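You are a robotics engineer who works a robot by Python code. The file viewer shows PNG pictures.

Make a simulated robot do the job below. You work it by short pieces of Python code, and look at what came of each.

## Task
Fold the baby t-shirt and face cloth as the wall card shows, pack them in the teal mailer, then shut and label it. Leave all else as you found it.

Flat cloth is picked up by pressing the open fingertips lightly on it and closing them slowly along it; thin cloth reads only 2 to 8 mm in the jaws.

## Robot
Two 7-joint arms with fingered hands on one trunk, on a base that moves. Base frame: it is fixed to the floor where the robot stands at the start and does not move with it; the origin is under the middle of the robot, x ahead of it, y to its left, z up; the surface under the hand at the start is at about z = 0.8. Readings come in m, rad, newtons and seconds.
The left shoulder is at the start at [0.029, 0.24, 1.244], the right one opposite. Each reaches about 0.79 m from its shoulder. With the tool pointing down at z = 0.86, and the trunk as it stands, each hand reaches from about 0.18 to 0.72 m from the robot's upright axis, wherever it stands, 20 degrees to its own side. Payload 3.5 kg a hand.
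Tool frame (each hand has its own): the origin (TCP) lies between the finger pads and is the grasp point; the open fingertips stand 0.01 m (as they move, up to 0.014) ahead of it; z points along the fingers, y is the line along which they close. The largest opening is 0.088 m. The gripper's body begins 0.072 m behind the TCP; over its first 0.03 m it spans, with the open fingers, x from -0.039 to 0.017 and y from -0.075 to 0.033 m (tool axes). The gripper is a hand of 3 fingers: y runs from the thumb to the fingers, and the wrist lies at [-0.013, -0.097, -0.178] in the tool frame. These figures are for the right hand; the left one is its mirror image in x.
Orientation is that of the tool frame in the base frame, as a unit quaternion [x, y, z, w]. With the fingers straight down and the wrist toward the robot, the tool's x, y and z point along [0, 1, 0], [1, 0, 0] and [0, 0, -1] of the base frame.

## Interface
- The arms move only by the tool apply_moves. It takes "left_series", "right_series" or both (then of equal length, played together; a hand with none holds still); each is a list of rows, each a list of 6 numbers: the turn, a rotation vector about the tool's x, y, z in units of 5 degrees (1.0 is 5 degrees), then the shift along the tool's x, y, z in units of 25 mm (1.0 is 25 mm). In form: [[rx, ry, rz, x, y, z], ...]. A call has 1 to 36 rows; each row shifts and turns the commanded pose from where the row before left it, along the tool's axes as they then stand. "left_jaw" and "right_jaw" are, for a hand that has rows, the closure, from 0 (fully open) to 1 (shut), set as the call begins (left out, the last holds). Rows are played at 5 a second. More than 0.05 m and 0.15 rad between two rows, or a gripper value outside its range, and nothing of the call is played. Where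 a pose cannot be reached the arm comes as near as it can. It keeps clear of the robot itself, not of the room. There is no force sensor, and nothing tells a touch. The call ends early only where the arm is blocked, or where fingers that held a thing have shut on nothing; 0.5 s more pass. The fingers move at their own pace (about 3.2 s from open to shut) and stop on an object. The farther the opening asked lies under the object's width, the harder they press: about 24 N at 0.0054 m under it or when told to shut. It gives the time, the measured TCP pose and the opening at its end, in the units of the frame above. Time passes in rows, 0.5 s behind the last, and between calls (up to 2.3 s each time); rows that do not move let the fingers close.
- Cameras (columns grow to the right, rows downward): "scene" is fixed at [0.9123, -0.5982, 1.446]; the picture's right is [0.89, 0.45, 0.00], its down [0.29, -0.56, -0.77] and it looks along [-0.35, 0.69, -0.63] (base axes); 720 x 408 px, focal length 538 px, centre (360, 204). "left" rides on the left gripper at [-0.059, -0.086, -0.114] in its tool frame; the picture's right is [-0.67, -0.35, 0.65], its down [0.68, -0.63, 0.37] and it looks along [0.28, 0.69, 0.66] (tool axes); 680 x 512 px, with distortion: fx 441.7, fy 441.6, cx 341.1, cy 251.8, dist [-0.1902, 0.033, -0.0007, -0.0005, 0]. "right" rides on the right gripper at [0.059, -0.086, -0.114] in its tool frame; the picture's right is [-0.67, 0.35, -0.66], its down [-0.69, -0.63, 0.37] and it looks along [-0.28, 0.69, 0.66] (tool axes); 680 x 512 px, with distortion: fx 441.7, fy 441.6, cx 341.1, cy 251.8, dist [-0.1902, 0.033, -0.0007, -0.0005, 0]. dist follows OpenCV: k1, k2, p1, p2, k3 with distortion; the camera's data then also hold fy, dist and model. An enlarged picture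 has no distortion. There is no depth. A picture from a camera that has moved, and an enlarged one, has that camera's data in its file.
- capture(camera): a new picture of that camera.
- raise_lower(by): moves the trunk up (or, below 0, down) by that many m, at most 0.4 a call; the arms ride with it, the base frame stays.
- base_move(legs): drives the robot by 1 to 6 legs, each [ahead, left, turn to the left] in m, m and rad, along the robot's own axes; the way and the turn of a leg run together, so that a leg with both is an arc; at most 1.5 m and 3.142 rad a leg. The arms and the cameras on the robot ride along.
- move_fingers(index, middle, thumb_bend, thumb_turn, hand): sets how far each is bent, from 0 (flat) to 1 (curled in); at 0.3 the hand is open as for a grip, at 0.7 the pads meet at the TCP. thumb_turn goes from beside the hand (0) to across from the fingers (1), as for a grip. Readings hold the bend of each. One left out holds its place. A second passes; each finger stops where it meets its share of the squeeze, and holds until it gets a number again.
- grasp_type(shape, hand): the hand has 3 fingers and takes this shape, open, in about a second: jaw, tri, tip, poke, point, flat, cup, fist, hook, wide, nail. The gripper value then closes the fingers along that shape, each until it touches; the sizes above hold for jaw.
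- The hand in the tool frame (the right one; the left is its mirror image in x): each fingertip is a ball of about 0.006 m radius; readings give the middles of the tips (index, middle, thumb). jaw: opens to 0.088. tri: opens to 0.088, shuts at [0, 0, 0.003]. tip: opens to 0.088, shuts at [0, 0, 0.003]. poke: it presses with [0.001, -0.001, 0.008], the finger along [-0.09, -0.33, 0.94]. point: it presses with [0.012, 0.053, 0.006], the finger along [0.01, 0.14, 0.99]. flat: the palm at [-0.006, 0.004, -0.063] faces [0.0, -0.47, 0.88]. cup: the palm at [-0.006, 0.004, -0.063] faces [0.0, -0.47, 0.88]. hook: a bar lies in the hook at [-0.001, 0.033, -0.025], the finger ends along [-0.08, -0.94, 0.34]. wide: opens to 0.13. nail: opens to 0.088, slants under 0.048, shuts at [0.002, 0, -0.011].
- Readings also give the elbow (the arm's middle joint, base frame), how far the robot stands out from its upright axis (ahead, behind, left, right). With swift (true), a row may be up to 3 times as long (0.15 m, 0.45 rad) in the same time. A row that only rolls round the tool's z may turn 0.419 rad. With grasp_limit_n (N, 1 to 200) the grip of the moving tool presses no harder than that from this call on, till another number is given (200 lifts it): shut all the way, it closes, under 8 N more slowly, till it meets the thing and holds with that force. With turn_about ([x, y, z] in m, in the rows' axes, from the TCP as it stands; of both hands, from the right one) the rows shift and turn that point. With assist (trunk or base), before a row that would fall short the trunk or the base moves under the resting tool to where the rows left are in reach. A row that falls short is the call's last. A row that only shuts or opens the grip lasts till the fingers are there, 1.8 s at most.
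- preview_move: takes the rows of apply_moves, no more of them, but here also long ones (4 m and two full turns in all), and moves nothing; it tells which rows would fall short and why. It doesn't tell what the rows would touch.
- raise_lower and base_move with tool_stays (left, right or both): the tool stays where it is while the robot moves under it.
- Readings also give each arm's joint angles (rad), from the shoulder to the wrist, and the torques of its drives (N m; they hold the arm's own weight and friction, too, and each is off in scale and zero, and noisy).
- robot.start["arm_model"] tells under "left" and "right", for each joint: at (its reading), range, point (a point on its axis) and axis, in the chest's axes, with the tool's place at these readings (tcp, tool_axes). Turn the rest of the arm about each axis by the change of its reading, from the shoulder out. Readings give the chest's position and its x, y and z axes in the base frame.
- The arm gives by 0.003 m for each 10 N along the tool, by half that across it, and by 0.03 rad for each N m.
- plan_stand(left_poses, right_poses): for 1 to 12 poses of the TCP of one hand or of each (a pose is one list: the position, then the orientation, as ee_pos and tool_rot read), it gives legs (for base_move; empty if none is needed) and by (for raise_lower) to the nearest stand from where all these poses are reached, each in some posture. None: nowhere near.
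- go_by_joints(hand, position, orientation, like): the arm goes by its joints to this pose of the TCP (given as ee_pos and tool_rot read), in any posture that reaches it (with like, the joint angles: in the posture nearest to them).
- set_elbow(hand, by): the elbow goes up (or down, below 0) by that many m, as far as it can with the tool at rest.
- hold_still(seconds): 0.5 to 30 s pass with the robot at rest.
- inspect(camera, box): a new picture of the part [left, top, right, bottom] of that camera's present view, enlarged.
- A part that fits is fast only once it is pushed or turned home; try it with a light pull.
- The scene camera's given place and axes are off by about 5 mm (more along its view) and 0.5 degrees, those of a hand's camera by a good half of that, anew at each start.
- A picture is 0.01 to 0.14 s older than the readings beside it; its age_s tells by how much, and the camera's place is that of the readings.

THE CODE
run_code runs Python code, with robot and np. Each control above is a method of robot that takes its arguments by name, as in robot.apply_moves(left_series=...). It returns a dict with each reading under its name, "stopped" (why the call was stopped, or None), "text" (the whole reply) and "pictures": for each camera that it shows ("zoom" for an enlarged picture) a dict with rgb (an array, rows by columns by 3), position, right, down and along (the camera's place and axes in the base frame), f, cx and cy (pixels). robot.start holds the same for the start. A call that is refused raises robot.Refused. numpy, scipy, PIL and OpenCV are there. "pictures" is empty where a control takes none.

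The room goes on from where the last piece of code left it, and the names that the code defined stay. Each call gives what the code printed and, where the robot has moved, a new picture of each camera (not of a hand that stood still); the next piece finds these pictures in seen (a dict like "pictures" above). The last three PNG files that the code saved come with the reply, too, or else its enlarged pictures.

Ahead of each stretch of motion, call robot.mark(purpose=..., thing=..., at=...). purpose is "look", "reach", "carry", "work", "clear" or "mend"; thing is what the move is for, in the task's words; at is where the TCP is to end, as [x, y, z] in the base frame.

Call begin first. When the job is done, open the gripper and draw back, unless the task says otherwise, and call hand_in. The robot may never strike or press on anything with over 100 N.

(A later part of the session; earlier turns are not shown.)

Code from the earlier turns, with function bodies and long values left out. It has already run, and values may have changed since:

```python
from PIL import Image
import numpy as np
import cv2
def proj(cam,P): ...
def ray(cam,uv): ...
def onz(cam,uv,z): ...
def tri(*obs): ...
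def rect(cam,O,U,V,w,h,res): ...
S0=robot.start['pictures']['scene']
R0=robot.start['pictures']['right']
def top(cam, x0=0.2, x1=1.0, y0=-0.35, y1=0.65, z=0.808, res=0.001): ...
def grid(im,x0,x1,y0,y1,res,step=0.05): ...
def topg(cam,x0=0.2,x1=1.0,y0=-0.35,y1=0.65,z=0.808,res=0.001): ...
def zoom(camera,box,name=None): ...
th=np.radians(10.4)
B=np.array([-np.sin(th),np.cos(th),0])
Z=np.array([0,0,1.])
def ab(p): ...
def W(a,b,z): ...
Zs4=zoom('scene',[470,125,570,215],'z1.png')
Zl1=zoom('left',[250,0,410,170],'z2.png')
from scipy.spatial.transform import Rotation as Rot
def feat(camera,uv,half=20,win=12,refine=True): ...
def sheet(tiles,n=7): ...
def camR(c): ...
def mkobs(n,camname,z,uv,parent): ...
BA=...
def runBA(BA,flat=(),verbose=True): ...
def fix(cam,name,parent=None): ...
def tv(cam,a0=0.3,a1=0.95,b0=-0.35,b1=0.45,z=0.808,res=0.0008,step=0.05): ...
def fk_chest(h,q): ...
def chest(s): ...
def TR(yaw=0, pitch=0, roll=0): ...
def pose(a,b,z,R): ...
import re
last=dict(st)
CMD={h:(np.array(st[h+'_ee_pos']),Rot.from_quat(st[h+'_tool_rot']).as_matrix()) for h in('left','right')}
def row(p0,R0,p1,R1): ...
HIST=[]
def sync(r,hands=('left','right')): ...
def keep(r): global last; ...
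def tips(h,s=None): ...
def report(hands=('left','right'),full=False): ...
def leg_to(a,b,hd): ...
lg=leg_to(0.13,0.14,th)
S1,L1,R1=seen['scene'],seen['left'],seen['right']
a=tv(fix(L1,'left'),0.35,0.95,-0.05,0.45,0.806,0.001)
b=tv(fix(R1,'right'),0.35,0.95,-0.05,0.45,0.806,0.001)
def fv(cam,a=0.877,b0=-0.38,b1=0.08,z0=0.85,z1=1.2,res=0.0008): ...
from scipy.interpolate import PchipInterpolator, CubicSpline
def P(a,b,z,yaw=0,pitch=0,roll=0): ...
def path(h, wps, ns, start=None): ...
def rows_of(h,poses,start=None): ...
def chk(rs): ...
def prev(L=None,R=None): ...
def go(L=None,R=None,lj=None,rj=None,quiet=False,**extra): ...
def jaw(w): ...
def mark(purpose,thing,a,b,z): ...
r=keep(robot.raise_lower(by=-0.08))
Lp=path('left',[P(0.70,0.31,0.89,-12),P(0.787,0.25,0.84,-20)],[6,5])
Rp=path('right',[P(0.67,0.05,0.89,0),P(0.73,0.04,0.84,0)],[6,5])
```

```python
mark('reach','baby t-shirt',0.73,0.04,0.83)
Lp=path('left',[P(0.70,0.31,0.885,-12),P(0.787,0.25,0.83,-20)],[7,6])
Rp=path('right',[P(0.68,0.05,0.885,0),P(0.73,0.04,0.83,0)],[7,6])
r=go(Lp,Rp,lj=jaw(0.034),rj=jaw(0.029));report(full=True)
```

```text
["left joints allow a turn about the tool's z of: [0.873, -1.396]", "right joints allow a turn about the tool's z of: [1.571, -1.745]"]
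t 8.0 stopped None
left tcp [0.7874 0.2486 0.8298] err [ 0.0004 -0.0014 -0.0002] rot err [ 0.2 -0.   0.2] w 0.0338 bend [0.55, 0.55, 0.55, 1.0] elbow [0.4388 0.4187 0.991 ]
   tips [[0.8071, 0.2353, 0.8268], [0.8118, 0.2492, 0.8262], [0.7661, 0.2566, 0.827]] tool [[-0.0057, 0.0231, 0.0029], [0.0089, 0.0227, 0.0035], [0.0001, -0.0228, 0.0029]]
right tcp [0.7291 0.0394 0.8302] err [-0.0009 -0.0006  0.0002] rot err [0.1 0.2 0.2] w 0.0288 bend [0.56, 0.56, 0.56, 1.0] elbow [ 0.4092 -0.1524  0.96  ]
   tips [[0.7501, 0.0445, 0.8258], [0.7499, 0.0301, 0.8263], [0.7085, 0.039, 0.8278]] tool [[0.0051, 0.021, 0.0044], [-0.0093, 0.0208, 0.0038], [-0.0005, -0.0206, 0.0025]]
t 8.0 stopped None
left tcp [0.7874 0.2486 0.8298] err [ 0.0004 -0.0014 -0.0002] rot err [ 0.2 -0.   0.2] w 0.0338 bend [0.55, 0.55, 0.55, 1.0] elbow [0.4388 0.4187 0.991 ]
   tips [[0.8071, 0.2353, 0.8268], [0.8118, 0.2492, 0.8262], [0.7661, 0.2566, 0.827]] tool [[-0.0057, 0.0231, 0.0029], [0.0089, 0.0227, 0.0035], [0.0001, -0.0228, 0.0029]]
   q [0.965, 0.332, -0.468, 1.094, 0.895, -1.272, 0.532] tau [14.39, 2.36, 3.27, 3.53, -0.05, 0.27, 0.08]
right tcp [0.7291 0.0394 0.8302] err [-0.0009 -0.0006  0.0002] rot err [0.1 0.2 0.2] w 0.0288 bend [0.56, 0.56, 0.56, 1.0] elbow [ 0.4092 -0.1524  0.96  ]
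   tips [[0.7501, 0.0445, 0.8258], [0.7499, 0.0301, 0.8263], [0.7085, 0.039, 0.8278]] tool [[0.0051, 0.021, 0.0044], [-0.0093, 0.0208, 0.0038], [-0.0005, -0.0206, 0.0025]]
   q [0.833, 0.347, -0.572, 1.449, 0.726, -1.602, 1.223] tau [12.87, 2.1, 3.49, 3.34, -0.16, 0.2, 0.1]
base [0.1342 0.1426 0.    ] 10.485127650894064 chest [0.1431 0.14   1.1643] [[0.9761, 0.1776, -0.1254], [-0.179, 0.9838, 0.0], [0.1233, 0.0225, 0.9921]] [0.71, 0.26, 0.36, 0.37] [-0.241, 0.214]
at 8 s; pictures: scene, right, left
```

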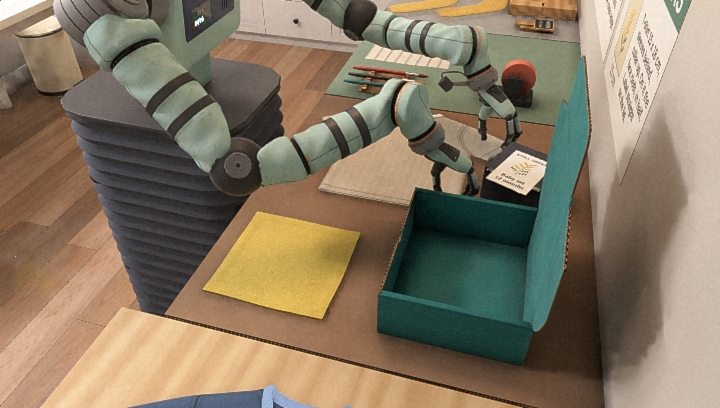

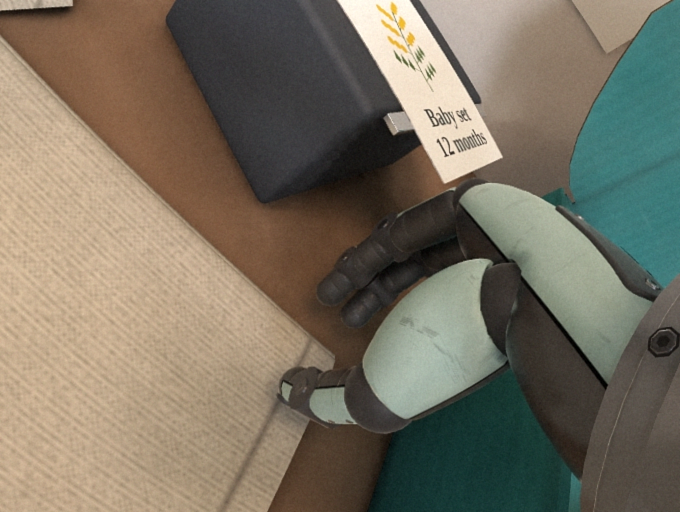

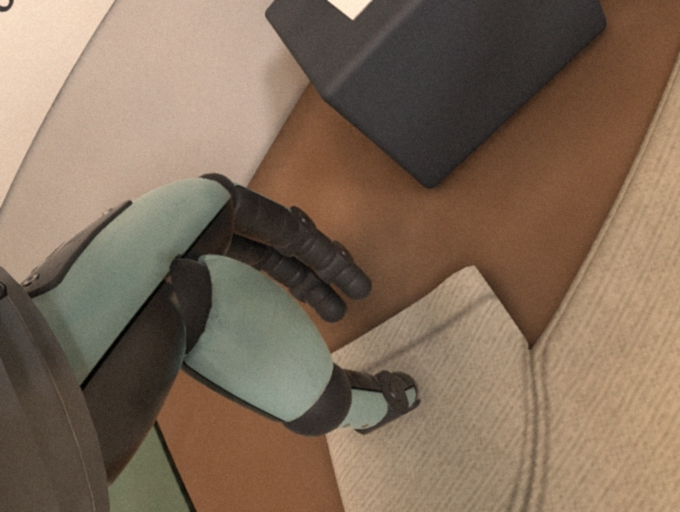

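```python
print([(t,c) for t,c,p in HIST])
def hp(t,c): return [p for tt,cc,p in HIST if cc==c and abs(tt-t)<0.3][-1]
R3,L3=seen['right'],seen['left']
```

```text
[]
at 8 s; pictures: none, as the robot has not moved
```

```python
def sub(cam,uv,w=4):
    g=cv2.cvtColor(cam['rgb'],cv2.COLOR_RGB2GRAY).astype(np.float32)
    p=cv2.cornerSubPix(g,np.array([[uv]],np.float32),(w,w),(-1,-1),(3,50,0.01))[0,0]
    return p if np.linalg.norm(p-np.array(uv))<2.5 else np.array(uv,float)
new=[('hem_far','right',R3,(335,357)),('lab_bl','right',R3,(445,183)),('lab_br','right',R3,(502,157)),('disp1','right',R3,(264,202)),
('cuff_f','left',L3,(473,265)),('pit_f','left',L3,(532,349)),('lab_tl','left',L3,(354,20)),
('hem_far','right',R1,(289,284)),('lab_bl','right',R1,(330,209)),('lab_br','right',R1,(372,193)),('lab_tl','right',R1,(275,107)),('pit_f','right',R1,(139,136)),('disp1','right',R1,(262,216)),
('pit_f','left',L1,(554,59)),('cuff_f','left',L1,(541,32)),('brush1','left',L1,(458,346)),('brush2','left',L1,(418,379)),('cl_fl','right',R1,(297,474)),('pit_f','scene',Zs4,(139,134))]
BA2=list(BA)
for n,c,cam,uv in new:
    p=sub(cam,uv) if not n.startswith(('brush','disp','pit')) else uv
    BA2.append(mkobs(n,c,cam,p,cam))
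BA2.append(mkobs('disp1','left',Zl1,(498,334),Zl1))
PT=runBA(BA2,flat=[('cl_nl','cl_fl','cl_fr','cl_nr'),('hem_near','hem_far'),('lab_tl','lab_bl','lab_br')])
a=tv(fix(L3,'left'),0.68,0.88,0.15,0.35,0.807,0.0004,0.02);b=tv(fix(R3,'right'),0.65,0.85,-0.05,0.15,0.807,0.0004,0.02)
Image.fromarray(np.hstack([a,b])).save('z1.png')
```

```text
cost 17.952158732669936 {'scene': array([-0.0021,  0.0007,  0.0007, -0.0015, -0.0005, -0.0012]), 'left': array([-0.0033, -0.0005, -0.0045,  0.0035,  0.0028, -0.0022]), 'right': array([-0.0002, -0.0003, -0.0074,  0.0009, -0.0037, -0.002 ])}
brush1 [0.5937 0.4483 0.8176]
brush2 [0.594  0.4888 0.817 ]
cl_fl [ 0.5896 -0.0817  0.8061]
cl_fr [ 0.589  -0.2807  0.8063]
cl_nl [ 0.3903 -0.0807  0.8062]
cl_nr [ 0.3896 -0.2797  0.8064]
cuff_f [0.7773 0.2066 0.8091]
cuff_n [0.4369 0.2034 0.8057]
disp1 [0.7884 0.0826 0.7955]
flapc [ 0.8765 -0.3381  1.0529]
flapr [ 0.8758 -0.2652  1.0793]
hem_far [0.7415 0.0174 0.8049]
hem_near [0.4745 0.0156 0.8055]
lab_bl [0.7836 0.0462 0.8761]
lab_br [0.854  0.016  0.8761]
lab_tl [0.8296 0.1513 0.8763]
pit_f [0.7441 0.2223 0.8028]
pit_n [0.4714 0.2206 0.8028]
at 8 s; pictures: z1.png
```

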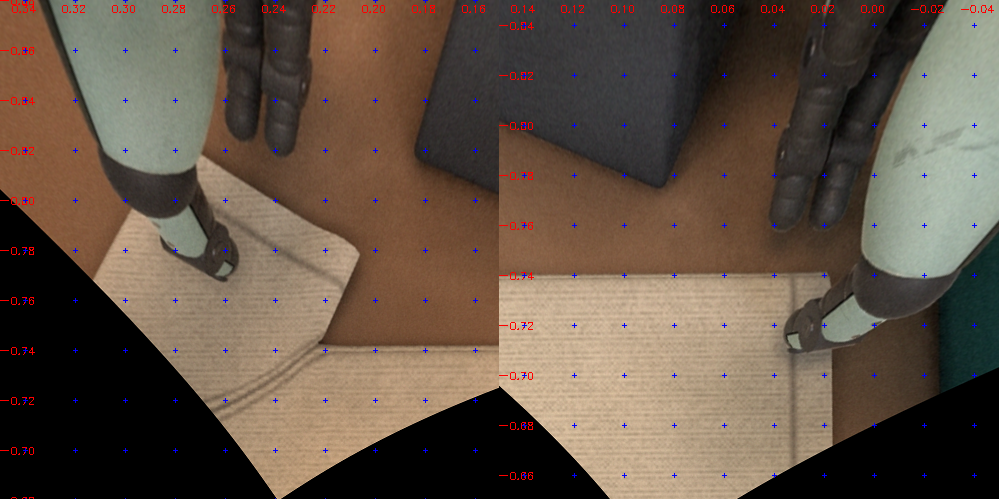

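```python
mark('reach','baby t-shirt',0.729,0.042,0.8115)
Lp=path('left',[P(0.776,0.255,0.818,-24),P(0.776,0.255,0.8115,-24)],[3,3])
Rp=path('right',[P(0.729,0.042,0.818,0),P(0.729,0.042,0.8115,0)],[3,3])
r=go(Lp,Rp,quiet=True);report(full=True)
zoom('right',[220,230,420,430],'z1.png');zoom('left',[270,230,470,430],'z2.png')
```

```text
["left joints allow a turn about the tool's z of: [0.873, -1.571]", "right joints allow a turn about the tool's z of: [1.396, -1.745]"]
t 10.1 stopped None
left tcp [0.7752 0.2542 0.8131] err [-0.0008 -0.0008  0.0016] rot err [-0.1 -0.2 -0.2] w 0.0338 bend [0.55, 0.55, 0.55, 1.0] elbow [0.4294 0.4285 0.981 ]
   tips [[0.7941, 0.2397, 0.8103], [0.7996, 0.2532, 0.8096], [0.7544, 0.2635, 0.8102]] tool [[-0.0057, 0.0231, 0.0029], [0.0089, 0.0227, 0.0035], [0.0001, -0.0228, 0.0029]]
   q [0.913, 0.353, -0.473, 1.127, 0.93, -1.236, 0.443] tau [13.75, 2.92, 3.39, 3.45, 0.0, 0.24, 0.04]
right tcp [0.7285 0.0417 0.8123] err [-0.0005 -0.0003  0.0008] rot err [0.1 0.2 0.2] w 0.0288 bend [0.56, 0.56, 0.56, 1.0] elbow [ 0.4066 -0.1499  0.956 ]
   tips [[0.7495, 0.0467, 0.8079], [0.7493, 0.0323, 0.8084], [0.7079, 0.0412, 0.8099]] tool [[0.0051, 0.021, 0.0044], [-0.0093, 0.0208, 0.0038], [-0.0005, -0.0206, 0.0025]]
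   q [0.82, 0.339, -0.593, 1.41, 0.686, -1.541, 1.213] tau [12.04, 2.27, 3.33, 3.72, -0.16, 0.17, 0.14]
base [0.1342 0.1426 0.    ] 10.485127650894064 chest [0.1429 0.1401 1.1643] [[0.9761, 0.1776, -0.1252], [-0.179, 0.9838, -0.0001], [0.1232, 0.0225, 0.9921]] [0.7, 0.26, 0.36, 0.36] [-0.241, 0.214]
at 10 s; pictures: scene, right, left, z1.png, z2.png
```

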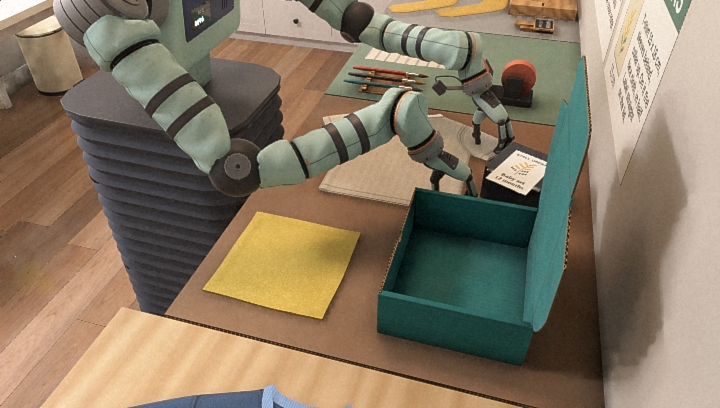

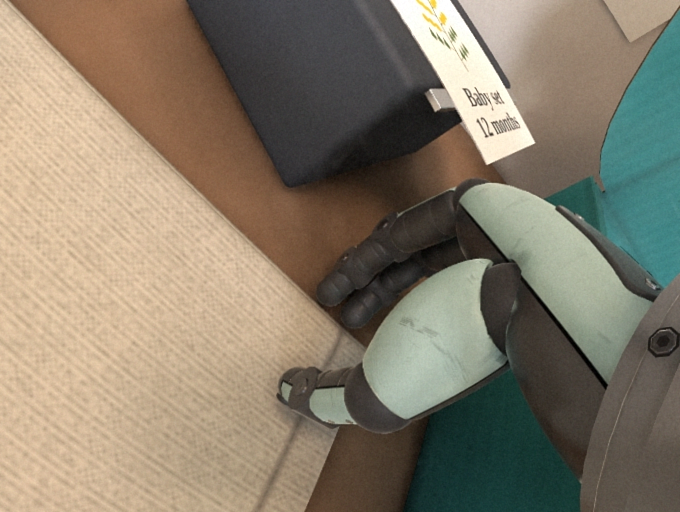

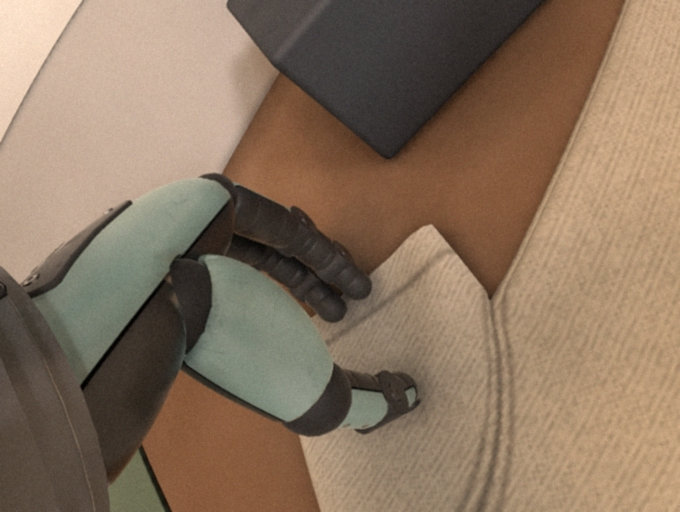

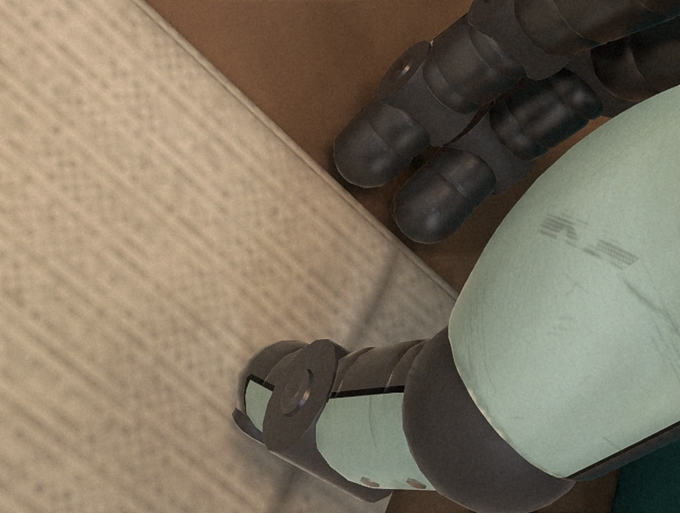

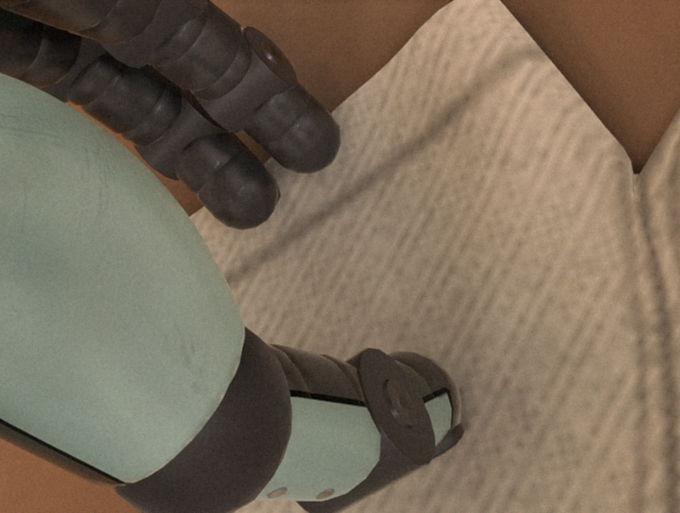

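```python
mark('reach','baby t-shirt',0.729,0.042,0.8075)
Lp=path('left',[P(0.7755,0.255,0.8075,-24)],[2])
Rp=path('right',[P(0.729,0.042,0.8075,0)],[2])
r=go(Lp,Rp,quiet=True);report(full=True)
zoom('right',[220,230,420,430],'z1.png');zoom('left',[270,230,470,430],'z2.png')
```

```text
["left joints allow a turn about the tool's z of: [0.873, -1.396]", "right joints allow a turn about the tool's z of: [1.396, -1.745]"]
t 11.0 stopped None
left tcp [0.7743 0.2538 0.811 ] err [-0.0012 -0.0012  0.0035] rot err [-0.2 -0.1 -0.2] w 0.0341 bend [0.55, 0.55, 0.55, 1.0] elbow [0.4292 0.4275 0.98  ]
   tips [[0.7932, 0.2392, 0.8082], [0.7987, 0.2528, 0.8075], [0.7535, 0.2631, 0.808]] tool [[-0.0057, 0.0231, 0.0029], [0.0089, 0.0227, 0.0035], [0.0001, -0.0228, 0.0029]]
   q [0.913, 0.349, -0.475, 1.117, 0.925, -1.222, 0.436] tau [12.1, 1.73, 2.39, 2.2, 0.1, -0.1, 0.07]
right tcp [0.7279 0.0416 0.8119] err [-0.0011 -0.0004  0.0044] rot err [0.1 0.3 0.1] w 0.0266 bend [0.56, 0.56, 0.59, 1.0] elbow [ 0.4066 -0.1499  0.957 ]
   tips [[0.7489, 0.0467, 0.8075], [0.7486, 0.0323, 0.808], [0.7079, 0.0418, 0.8091]] tool [[0.0051, 0.021, 0.0044], [-0.0093, 0.0208, 0.0038], [0.0002, -0.02, 0.0028]]
   q [0.822, 0.337, -0.593, 1.401, 0.688, -1.534, 1.208] tau [9.04, 1.01, 2.05, 1.02, 0.26, -0.11, -0.01]
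base [0.1342 0.1426 0.    ] 10.485127650894064 chest [0.1411 0.1401 1.1645] [[0.9763, 0.1777, -0.1234], [-0.179, 0.9838, -0.0002], [0.1214, 0.0222, 0.9924]] [0.7, 0.26, 0.36, 0.36] [-0.241, 0.214]
at 11 s; pictures: scene, z1.png, z2.png
```

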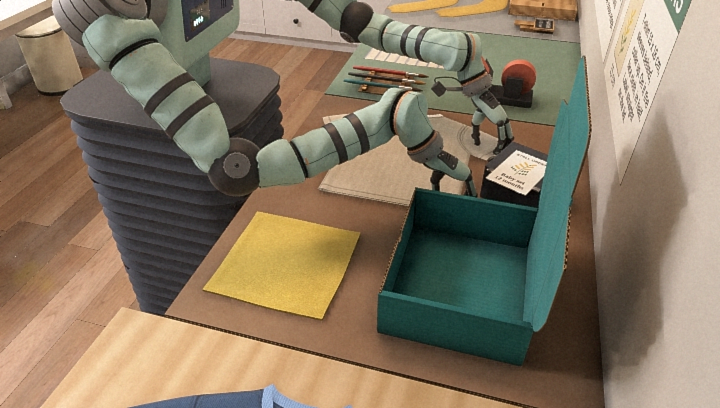

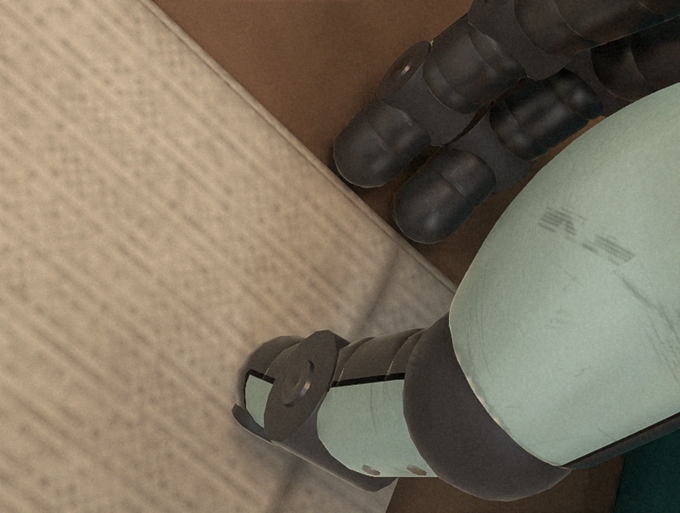

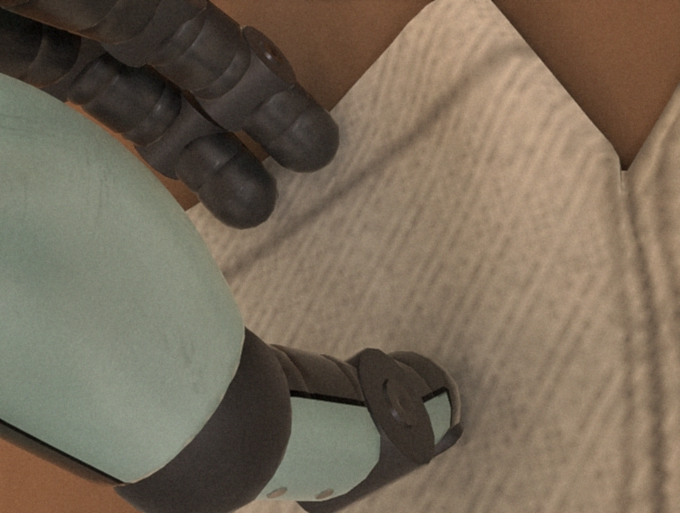

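```python
mark('reach','baby t-shirt',0.719,0.042,0.809)
Lp=path('left',[P(0.7665,0.259,0.8078,-24)],[5]);Lp+=[Lp[-1]]*2
Rp=path('right',[P(0.719,0.042,0.809,0)],[5]);Rp+=[Rp[-1]]*2
r=go(Lp,Rp,lj=1,rj=1,quiet=True);report(full=True)
zoom('right',[200,210,420,430],'z1.png');zoom('left',[270,210,490,430],'z2.png');zoom('scene',[410,100,540,200],'z3.png')
```

```text
["left joints allow a turn about the tool's z of: [0.873, -1.571]", "right joints allow a turn about the tool's z of: [1.571, -1.745]"]
t 12.9 stopped None
left tcp [0.7653 0.257  0.812 ] err [-0.0012 -0.002   0.0042] rot err [-0.2 -0.1 -0.1] w 0.0 bend [0.69, 0.71, 0.7, 1.0] elbow [0.4224 0.4349 0.974 ]
   tips [[0.7656, 0.2511, 0.8088], [0.7718, 0.2655, 0.808], [0.7577, 0.2617, 0.8087]] tool [[-0.0052, 0.0027, 0.0032], [0.0104, 0.0025, 0.004], [0.0013, -0.0088, 0.0033]]
   q [0.88, 0.367, -0.471, 1.183, 0.929, -1.253, 0.463] tau [10.37, 2.75, 2.39, 1.85, -0.27, -0.34, 0.04]
right tcp [0.7179 0.0418 0.8119] err [-0.0011 -0.0002  0.0029] rot err [-0.   0.3  0.2] w 0.0 bend [0.71, 0.71, 0.69, 1.0] elbow [ 0.4    -0.1527  0.951 ]
   tips [[0.7179, 0.0463, 0.8082], [0.7186, 0.0341, 0.8092], [0.7099, 0.0414, 0.8092]] tool [[0.0045, -0.0001, 0.0037], [-0.0077, 0.0007, 0.0027], [-0.0004, -0.008, 0.0027]]
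   q [0.794, 0.342, -0.592, 1.454, 0.684, -1.566, 1.229] tau [9.76, 2.41, 3.01, 2.47, -0.03, -0.01, -0.01]
base [0.1342 0.1426 0.    ] 10.485127650894064 chest [0.1413 0.1401 1.1644] [[0.9763, 0.1776, -0.1237], [-0.179, 0.9838, -0.0001], [0.1217, 0.0222, 0.9923]] [0.67, 0.26, 0.37, 0.37] [-0.241, 0.214]
at 13 s; pictures: scene, right, left, z1.png, z2.png, z3.png
```

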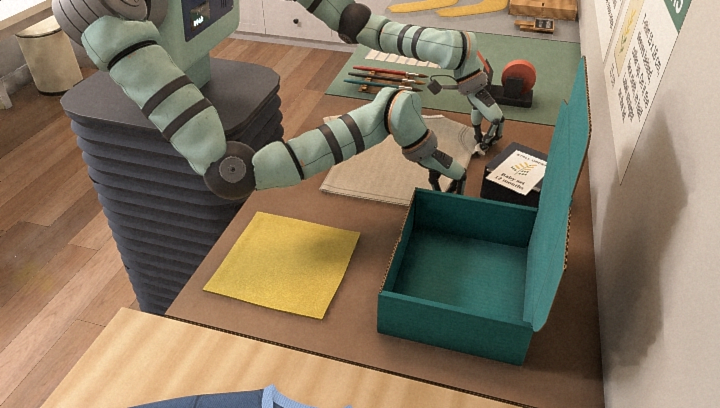

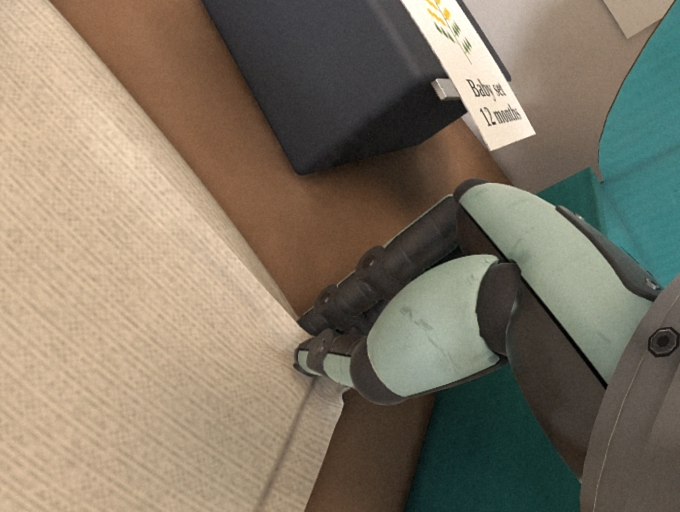

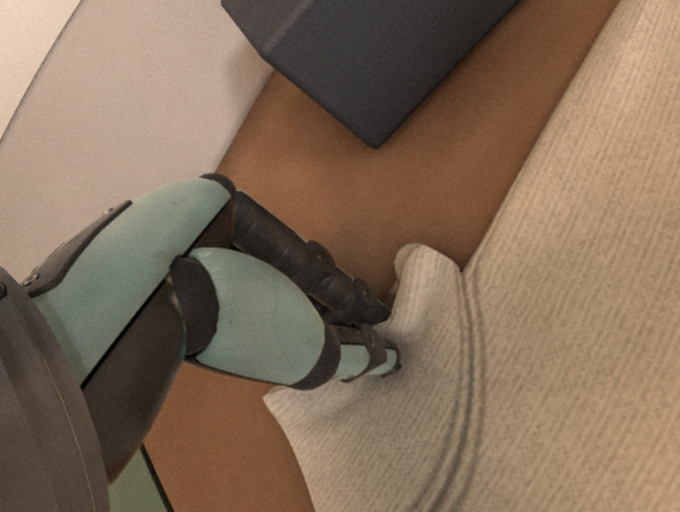

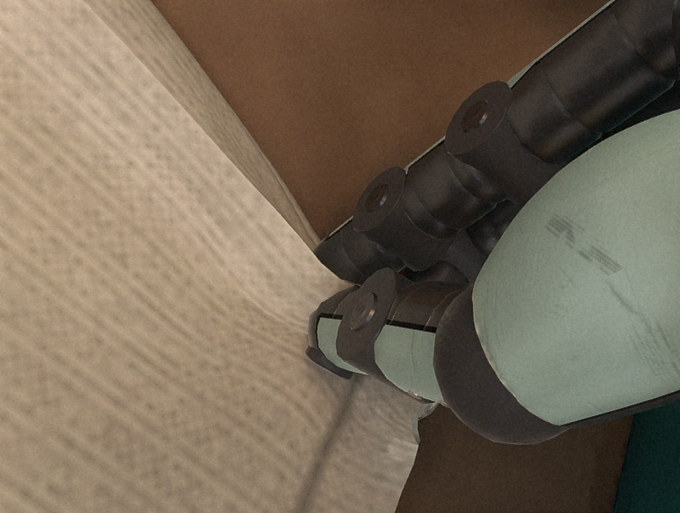

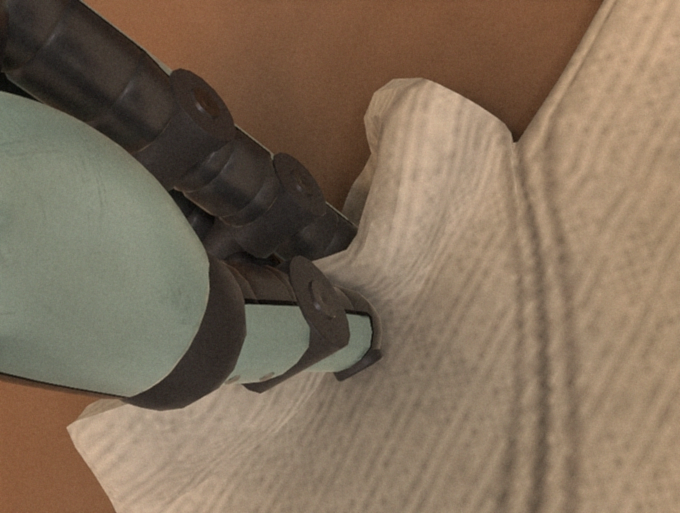

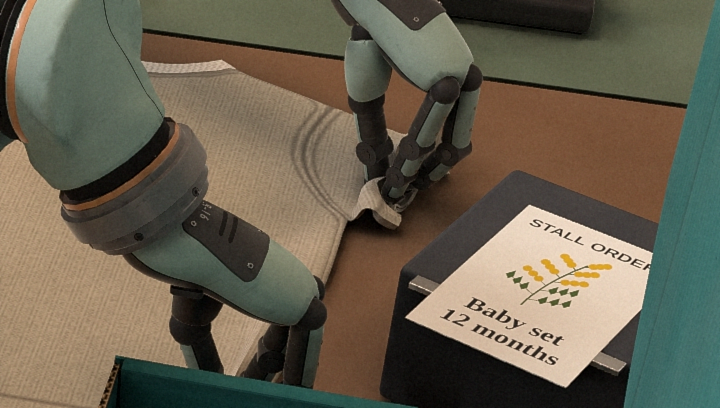

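```python
mark('work','baby t-shirt',0.688,0.042,0.842)
Lp=path('left',[P(0.745,0.259,0.85,-18,5),P(0.69,0.26,0.876,-8,15)],[4,5])
Rp=path('right',[P(0.710,0.042,0.829,0,5),P(0.688,0.042,0.842,0,15)],[4,5])
r=go(Lp,Rp)
zoom('scene',[340,80,540,210],'z3.png')
```

```text
["left joints allow a turn about the tool's z of: [4.887, -1.047]", "right joints allow a turn about the tool's z of: [1.047, -5.061]"]
t 15.6 stopped None
left tcp [0.6894 0.259  0.8779] err [-0.0006 -0.001   0.0019] rot err [ 0.2 -0.1 -0.1] w 0.0 bend [0.68, 0.71, 0.7, 1.0] elbow [0.3465 0.459  0.915 ]
   tips [[0.6932, 0.2517, 0.8753], [0.6941, 0.266, 0.874], [0.6823, 0.2597, 0.8718]] tool [[-0.0067, 0.004, 0.0038], [0.0076, 0.0026, 0.0047], [-0.0003, -0.0084, 0.0041]]
right tcp [0.6872 0.0416 0.8432] err [-0.0008 -0.0004  0.0012] rot err [ 0.2 -0.1  0.2] w 0.0 bend [0.71, 0.71, 0.69, 1.0] elbow [ 0.362  -0.1823  0.927 ]
   tips [[0.6881, 0.0461, 0.8396], [0.6904, 0.0331, 0.8398], [0.6793, 0.041, 0.8391]] tool [[0.0045, -0.0001, 0.0037], [-0.0085, 0.0022, 0.0041], [-0.0007, -0.0087, 0.0019]]
at 16 s; pictures: scene, right, left, z3.png
```

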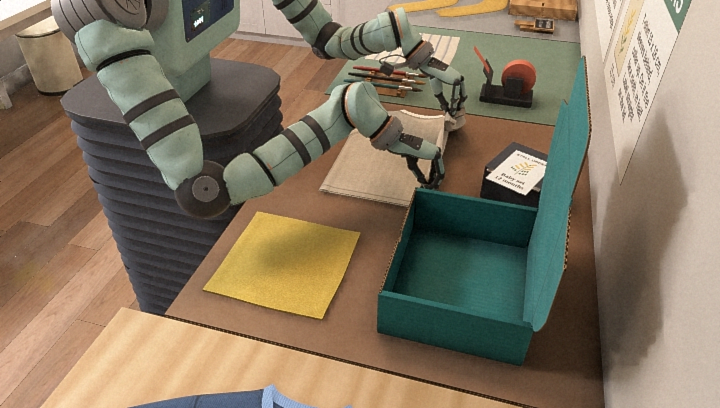

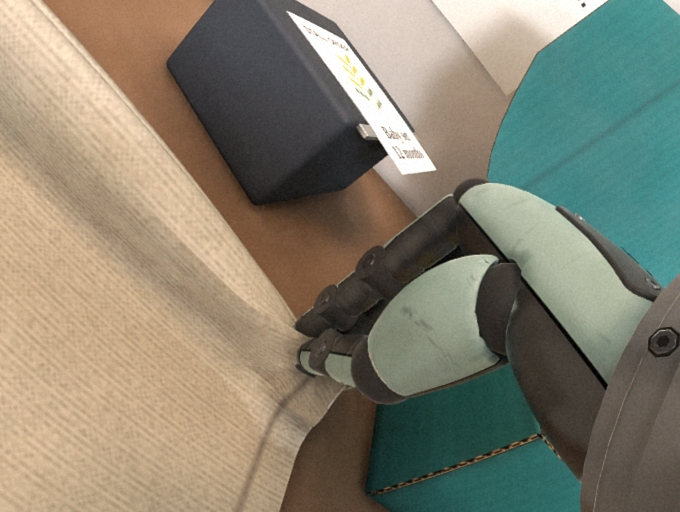

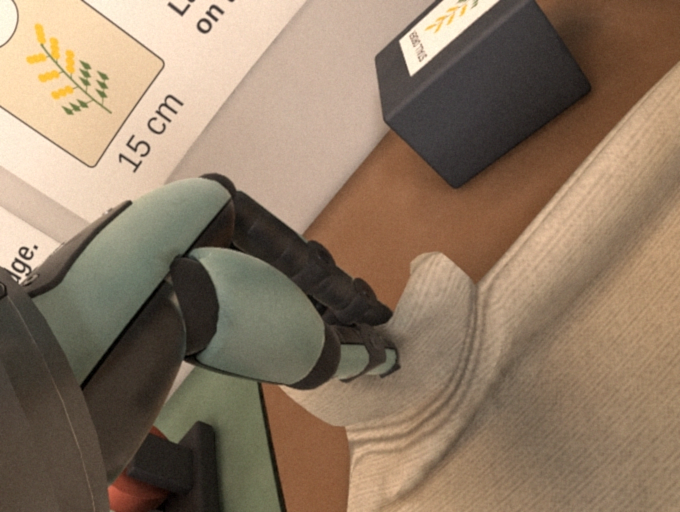

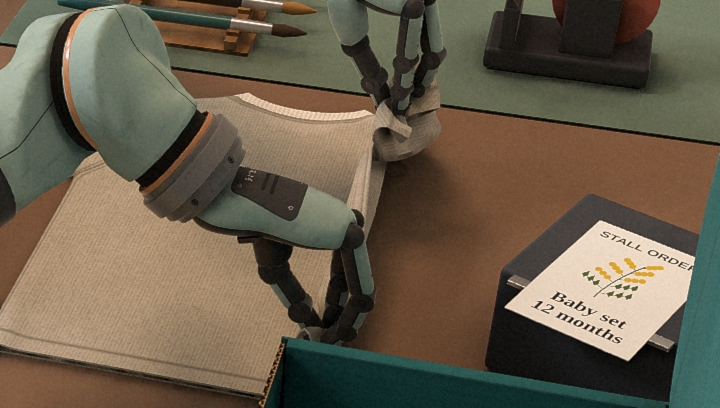

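```python
mark('work','baby t-shirt',0.648,0.042,0.825)
Lp=path('left',[P(0.635,0.26,0.862,2,25),P(0.60,0.26,0.828,8,32)],[4,5])
Rp=path('right',[P(0.664,0.042,0.84,0,25),P(0.648,0.042,0.825,0,32)],[4,5])
r=go(Lp,Rp)
zoom('scene',[320,80,520,210],'z3.png')
```

```text
["left joints allow a turn about the tool's z of: [6.283, -0.698]", "right joints allow a turn about the tool's z of: [0.873, -4.189]"]
t 17.7 stopped None
left tcp [0.5988 0.2594 0.8298] err [-0.0012 -0.0006  0.0018] rot err [ 0.2 -0.   0.2] w 0.0 bend [0.68, 0.7, 0.7, 1.0] elbow [0.2245 0.4478 0.868 ]
   tips [[0.605, 0.2535, 0.8287], [0.6024, 0.2675, 0.8272], [0.5941, 0.2594, 0.8232]] tool [[-0.0067, 0.004, 0.0038], [0.0076, 0.0026, 0.0047], [0.0007, -0.0074, 0.0032]]
right tcp [0.6467 0.0411 0.8267] err [-0.0013 -0.0009  0.0017] rot err [0.  0.  0.1] w 0.0 bend [0.72, 0.71, 0.69, 1.0] elbow [ 0.3065 -0.2077  0.905 ]
   tips [[0.6462, 0.0465, 0.8236], [0.6505, 0.0337, 0.8246], [0.642, 0.0397, 0.8213]] tool [[0.0054, -0.0021, 0.0024], [-0.0074, 0.0021, 0.0038], [-0.0014, -0.0069, 0.0021]]
at 18 s; pictures: scene, right, left, z3.png
```

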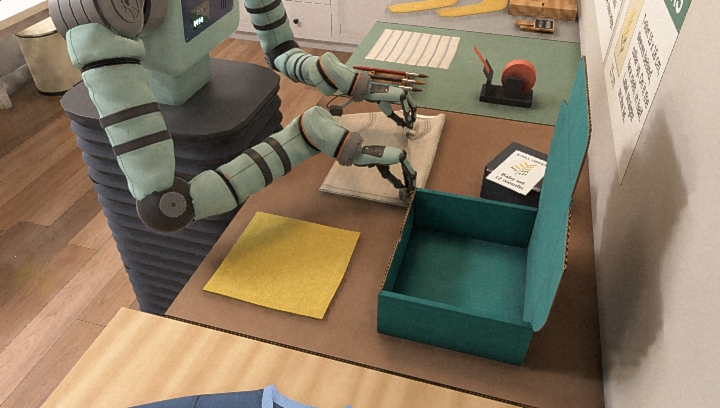

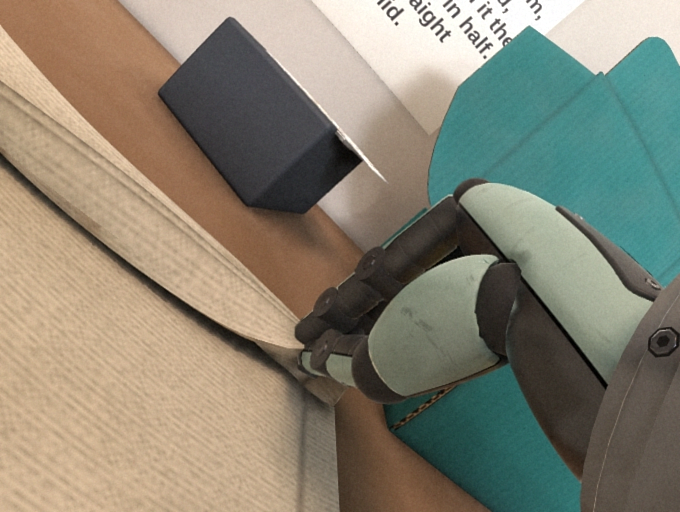

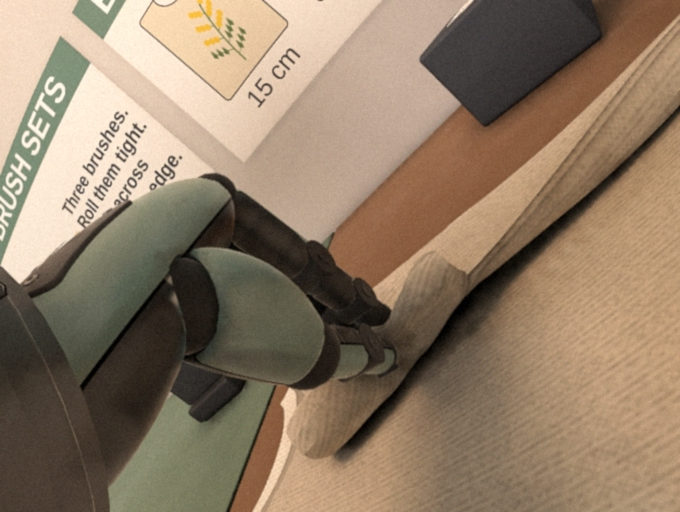

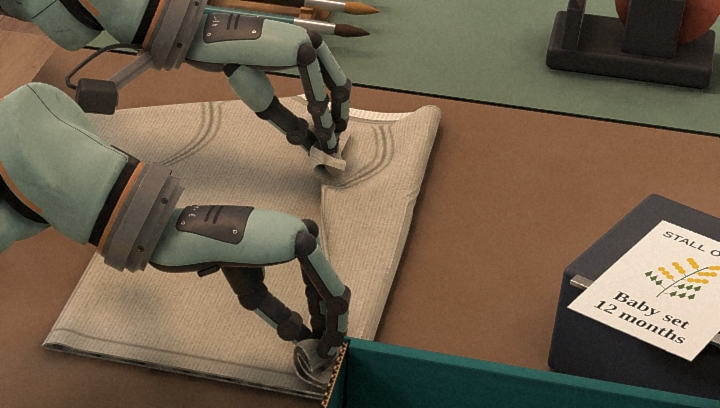

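```python
def stv(a0=0.38,a1=0.78,b0=-0.03,b1=0.41,z=0.807,res=0.0005,step=0.02,name='z1.png'):
    c=fix(S0,'scene');uv=proj(c,[W(a,b,z) for a in(a0,a1) for b in (b0,b1)])
    box=[int(max(0,uv[:,0].min())),int(max(0,uv[:,1].min())),int(min(720,uv[:,0].max()+1)),int(min(408,uv[:,1].max()+1))]
    zz=fix(zoom('scene',box),'scene')
    im=tv(zz,a0,a1,b0,b1,z,res,step)
    if name: Image.fromarray(im).save(name)
    return im
stv()
```

```text
at 18 s; pictures: z1.png
```

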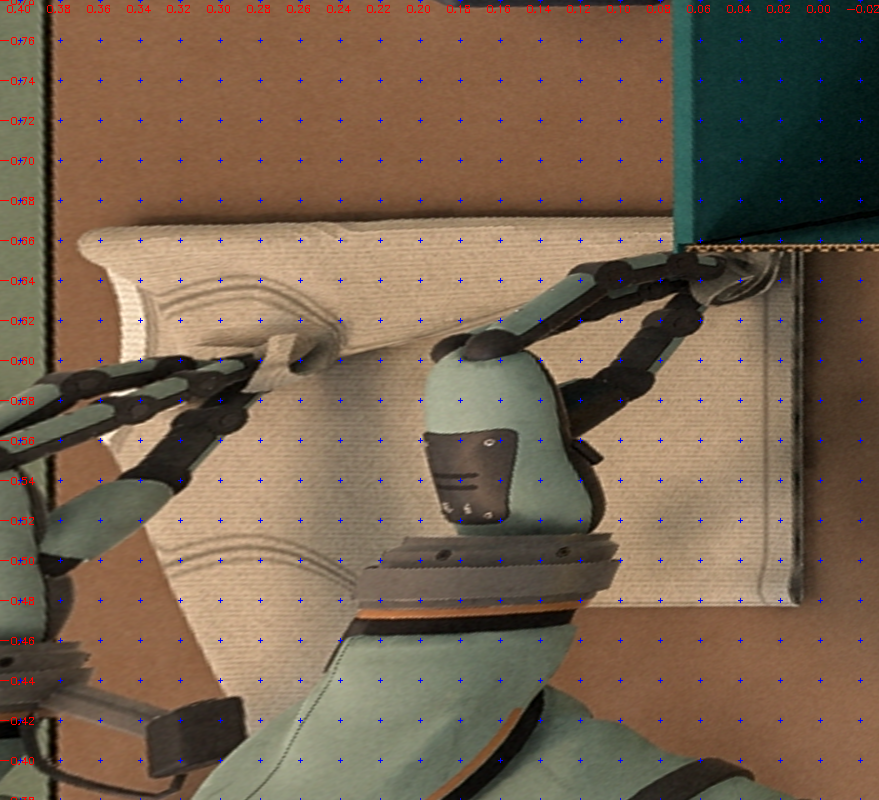

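```python
mark('work','baby t-shirt',0.662,0.042,0.824)
Lp=path('left',[P(0.614,0.26,0.838,8,32),P(0.626,0.26,0.826,8,32)],[3,3])
Rp=path('right',[P(0.656,0.042,0.83,0,32),P(0.662,0.042,0.824,0,32)],[3,3])
r=go(Lp,Rp)
stv();zoom('scene',[320,80,520,210],'z3.png')
```

```text
["left joints allow a turn about the tool's z of: [2.094, -0.524]", "right joints allow a turn about the tool's z of: [0.873, -4.363]"]
t 19.2 stopped None
left tcp [0.6253 0.2588 0.8282] err [-0.0007 -0.0012  0.0022] rot err [0.3 0.  0.2] w 0.0 bend [0.68, 0.7, 0.7, 1.0] elbow [0.2475 0.4456 0.872 ]
   tips [[0.6315, 0.2529, 0.8271], [0.6289, 0.2669, 0.8256], [0.6206, 0.2589, 0.8216]] tool [[-0.0067, 0.004, 0.0038], [0.0076, 0.0026, 0.0047], [0.0007, -0.0074, 0.0032]]
right tcp [0.661  0.0417 0.8249] err [-0.001  -0.0003  0.0009] rot err [0.  0.  0.1] w 0.0 bend [0.72, 0.71, 0.69, 1.0] elbow [ 0.3153 -0.2043  0.908 ]
   tips [[0.6605, 0.0471, 0.8218], [0.6648, 0.0343, 0.8228], [0.6562, 0.0403, 0.8195]] tool [[0.0054, -0.0021, 0.0024], [-0.0074, 0.0021, 0.0038], [-0.0014, -0.0069, 0.0021]]
at 19 s; pictures: scene, right, left, z1.png, z3.png
```

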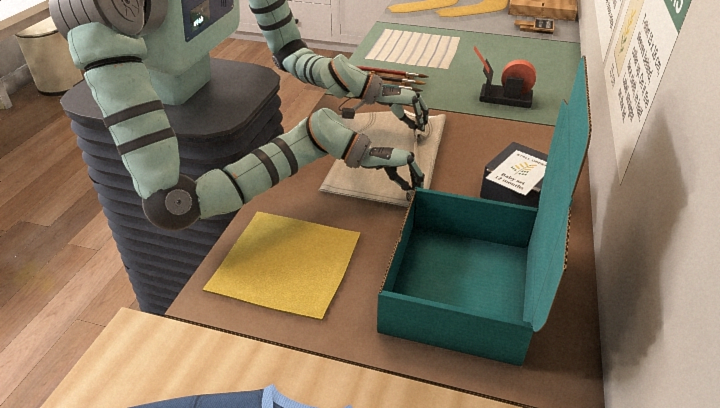

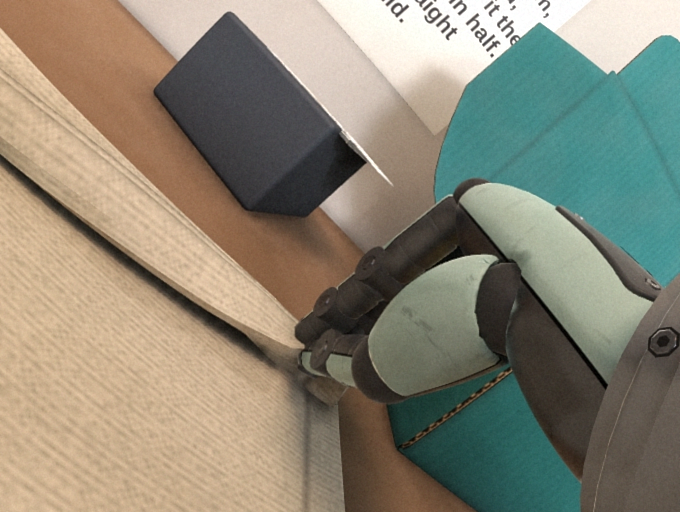

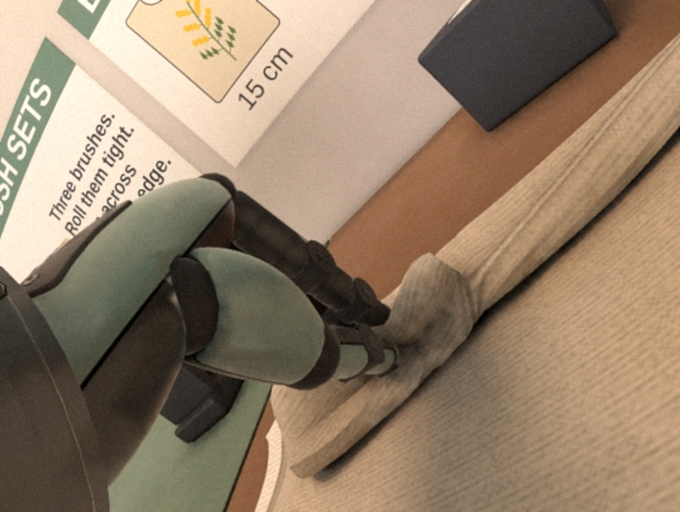

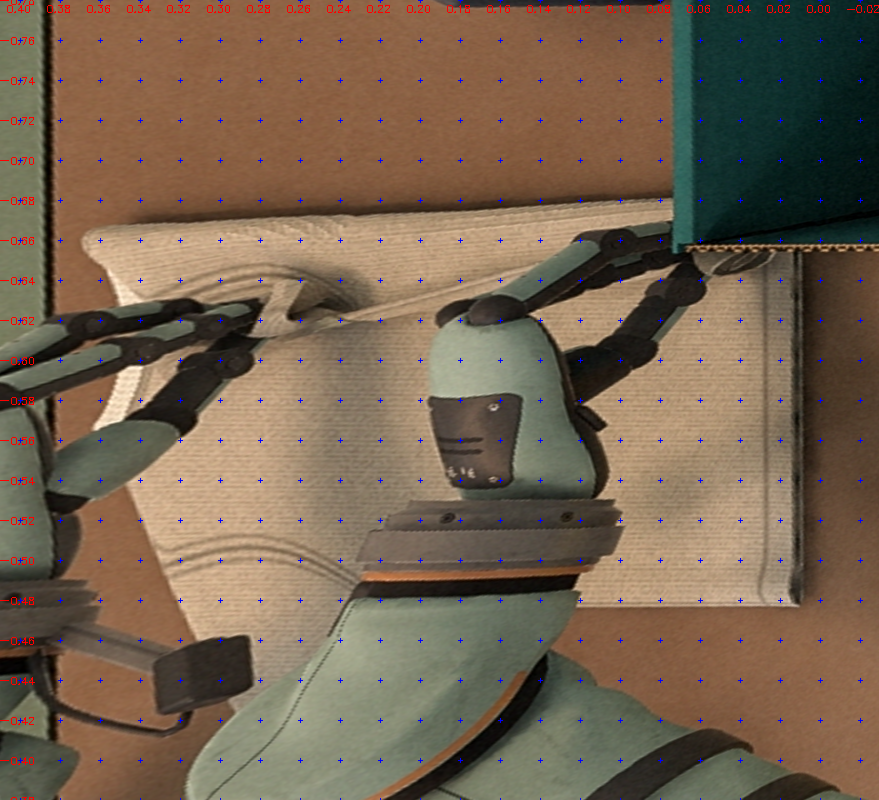

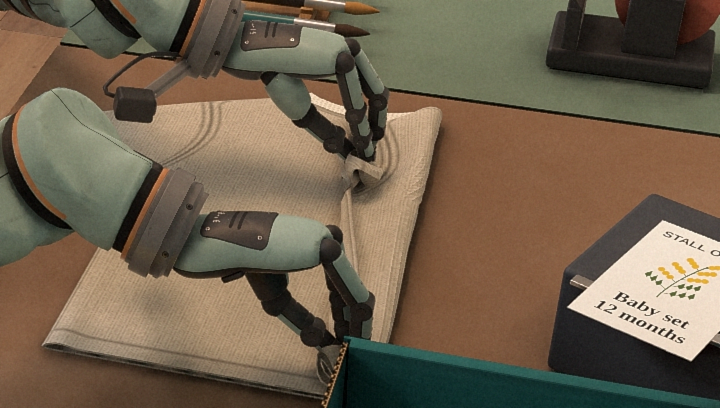

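```python
mark('mend','baby t-shirt',0.628,0.26,0.826)
Lp=path('left',[P(0.655,0.26,0.866,4,28),P(0.682,0.26,0.874,2,25),P(0.648,0.26,0.858,5,30),P(0.628,0.26,0.826,8,32)],[3,3,3,4])
r=go(Lp)
stv();zoom('scene',[320,80,520,210],'z3.png')
```

```text
["left joints allow a turn about the tool's z of: [2.094, -0.524]"]
t 22.3 stopped None
left tcp [0.6264 0.2588 0.8284] err [-0.0016 -0.0012  0.0024] rot err [ 0.2 -0.1  0.1] w 0.0 bend [0.68, 0.7, 0.7, 1.0] elbow [0.2473 0.4447 0.871 ]
   tips [[0.6327, 0.2529, 0.8273], [0.63, 0.2669, 0.8258], [0.6218, 0.2588, 0.8218]] tool [[-0.0067, 0.004, 0.0038], [0.0076, 0.0026, 0.0047], [0.0007, -0.0074, 0.0032]]
at 22 s; pictures: scene, z1.png, z3.png
```

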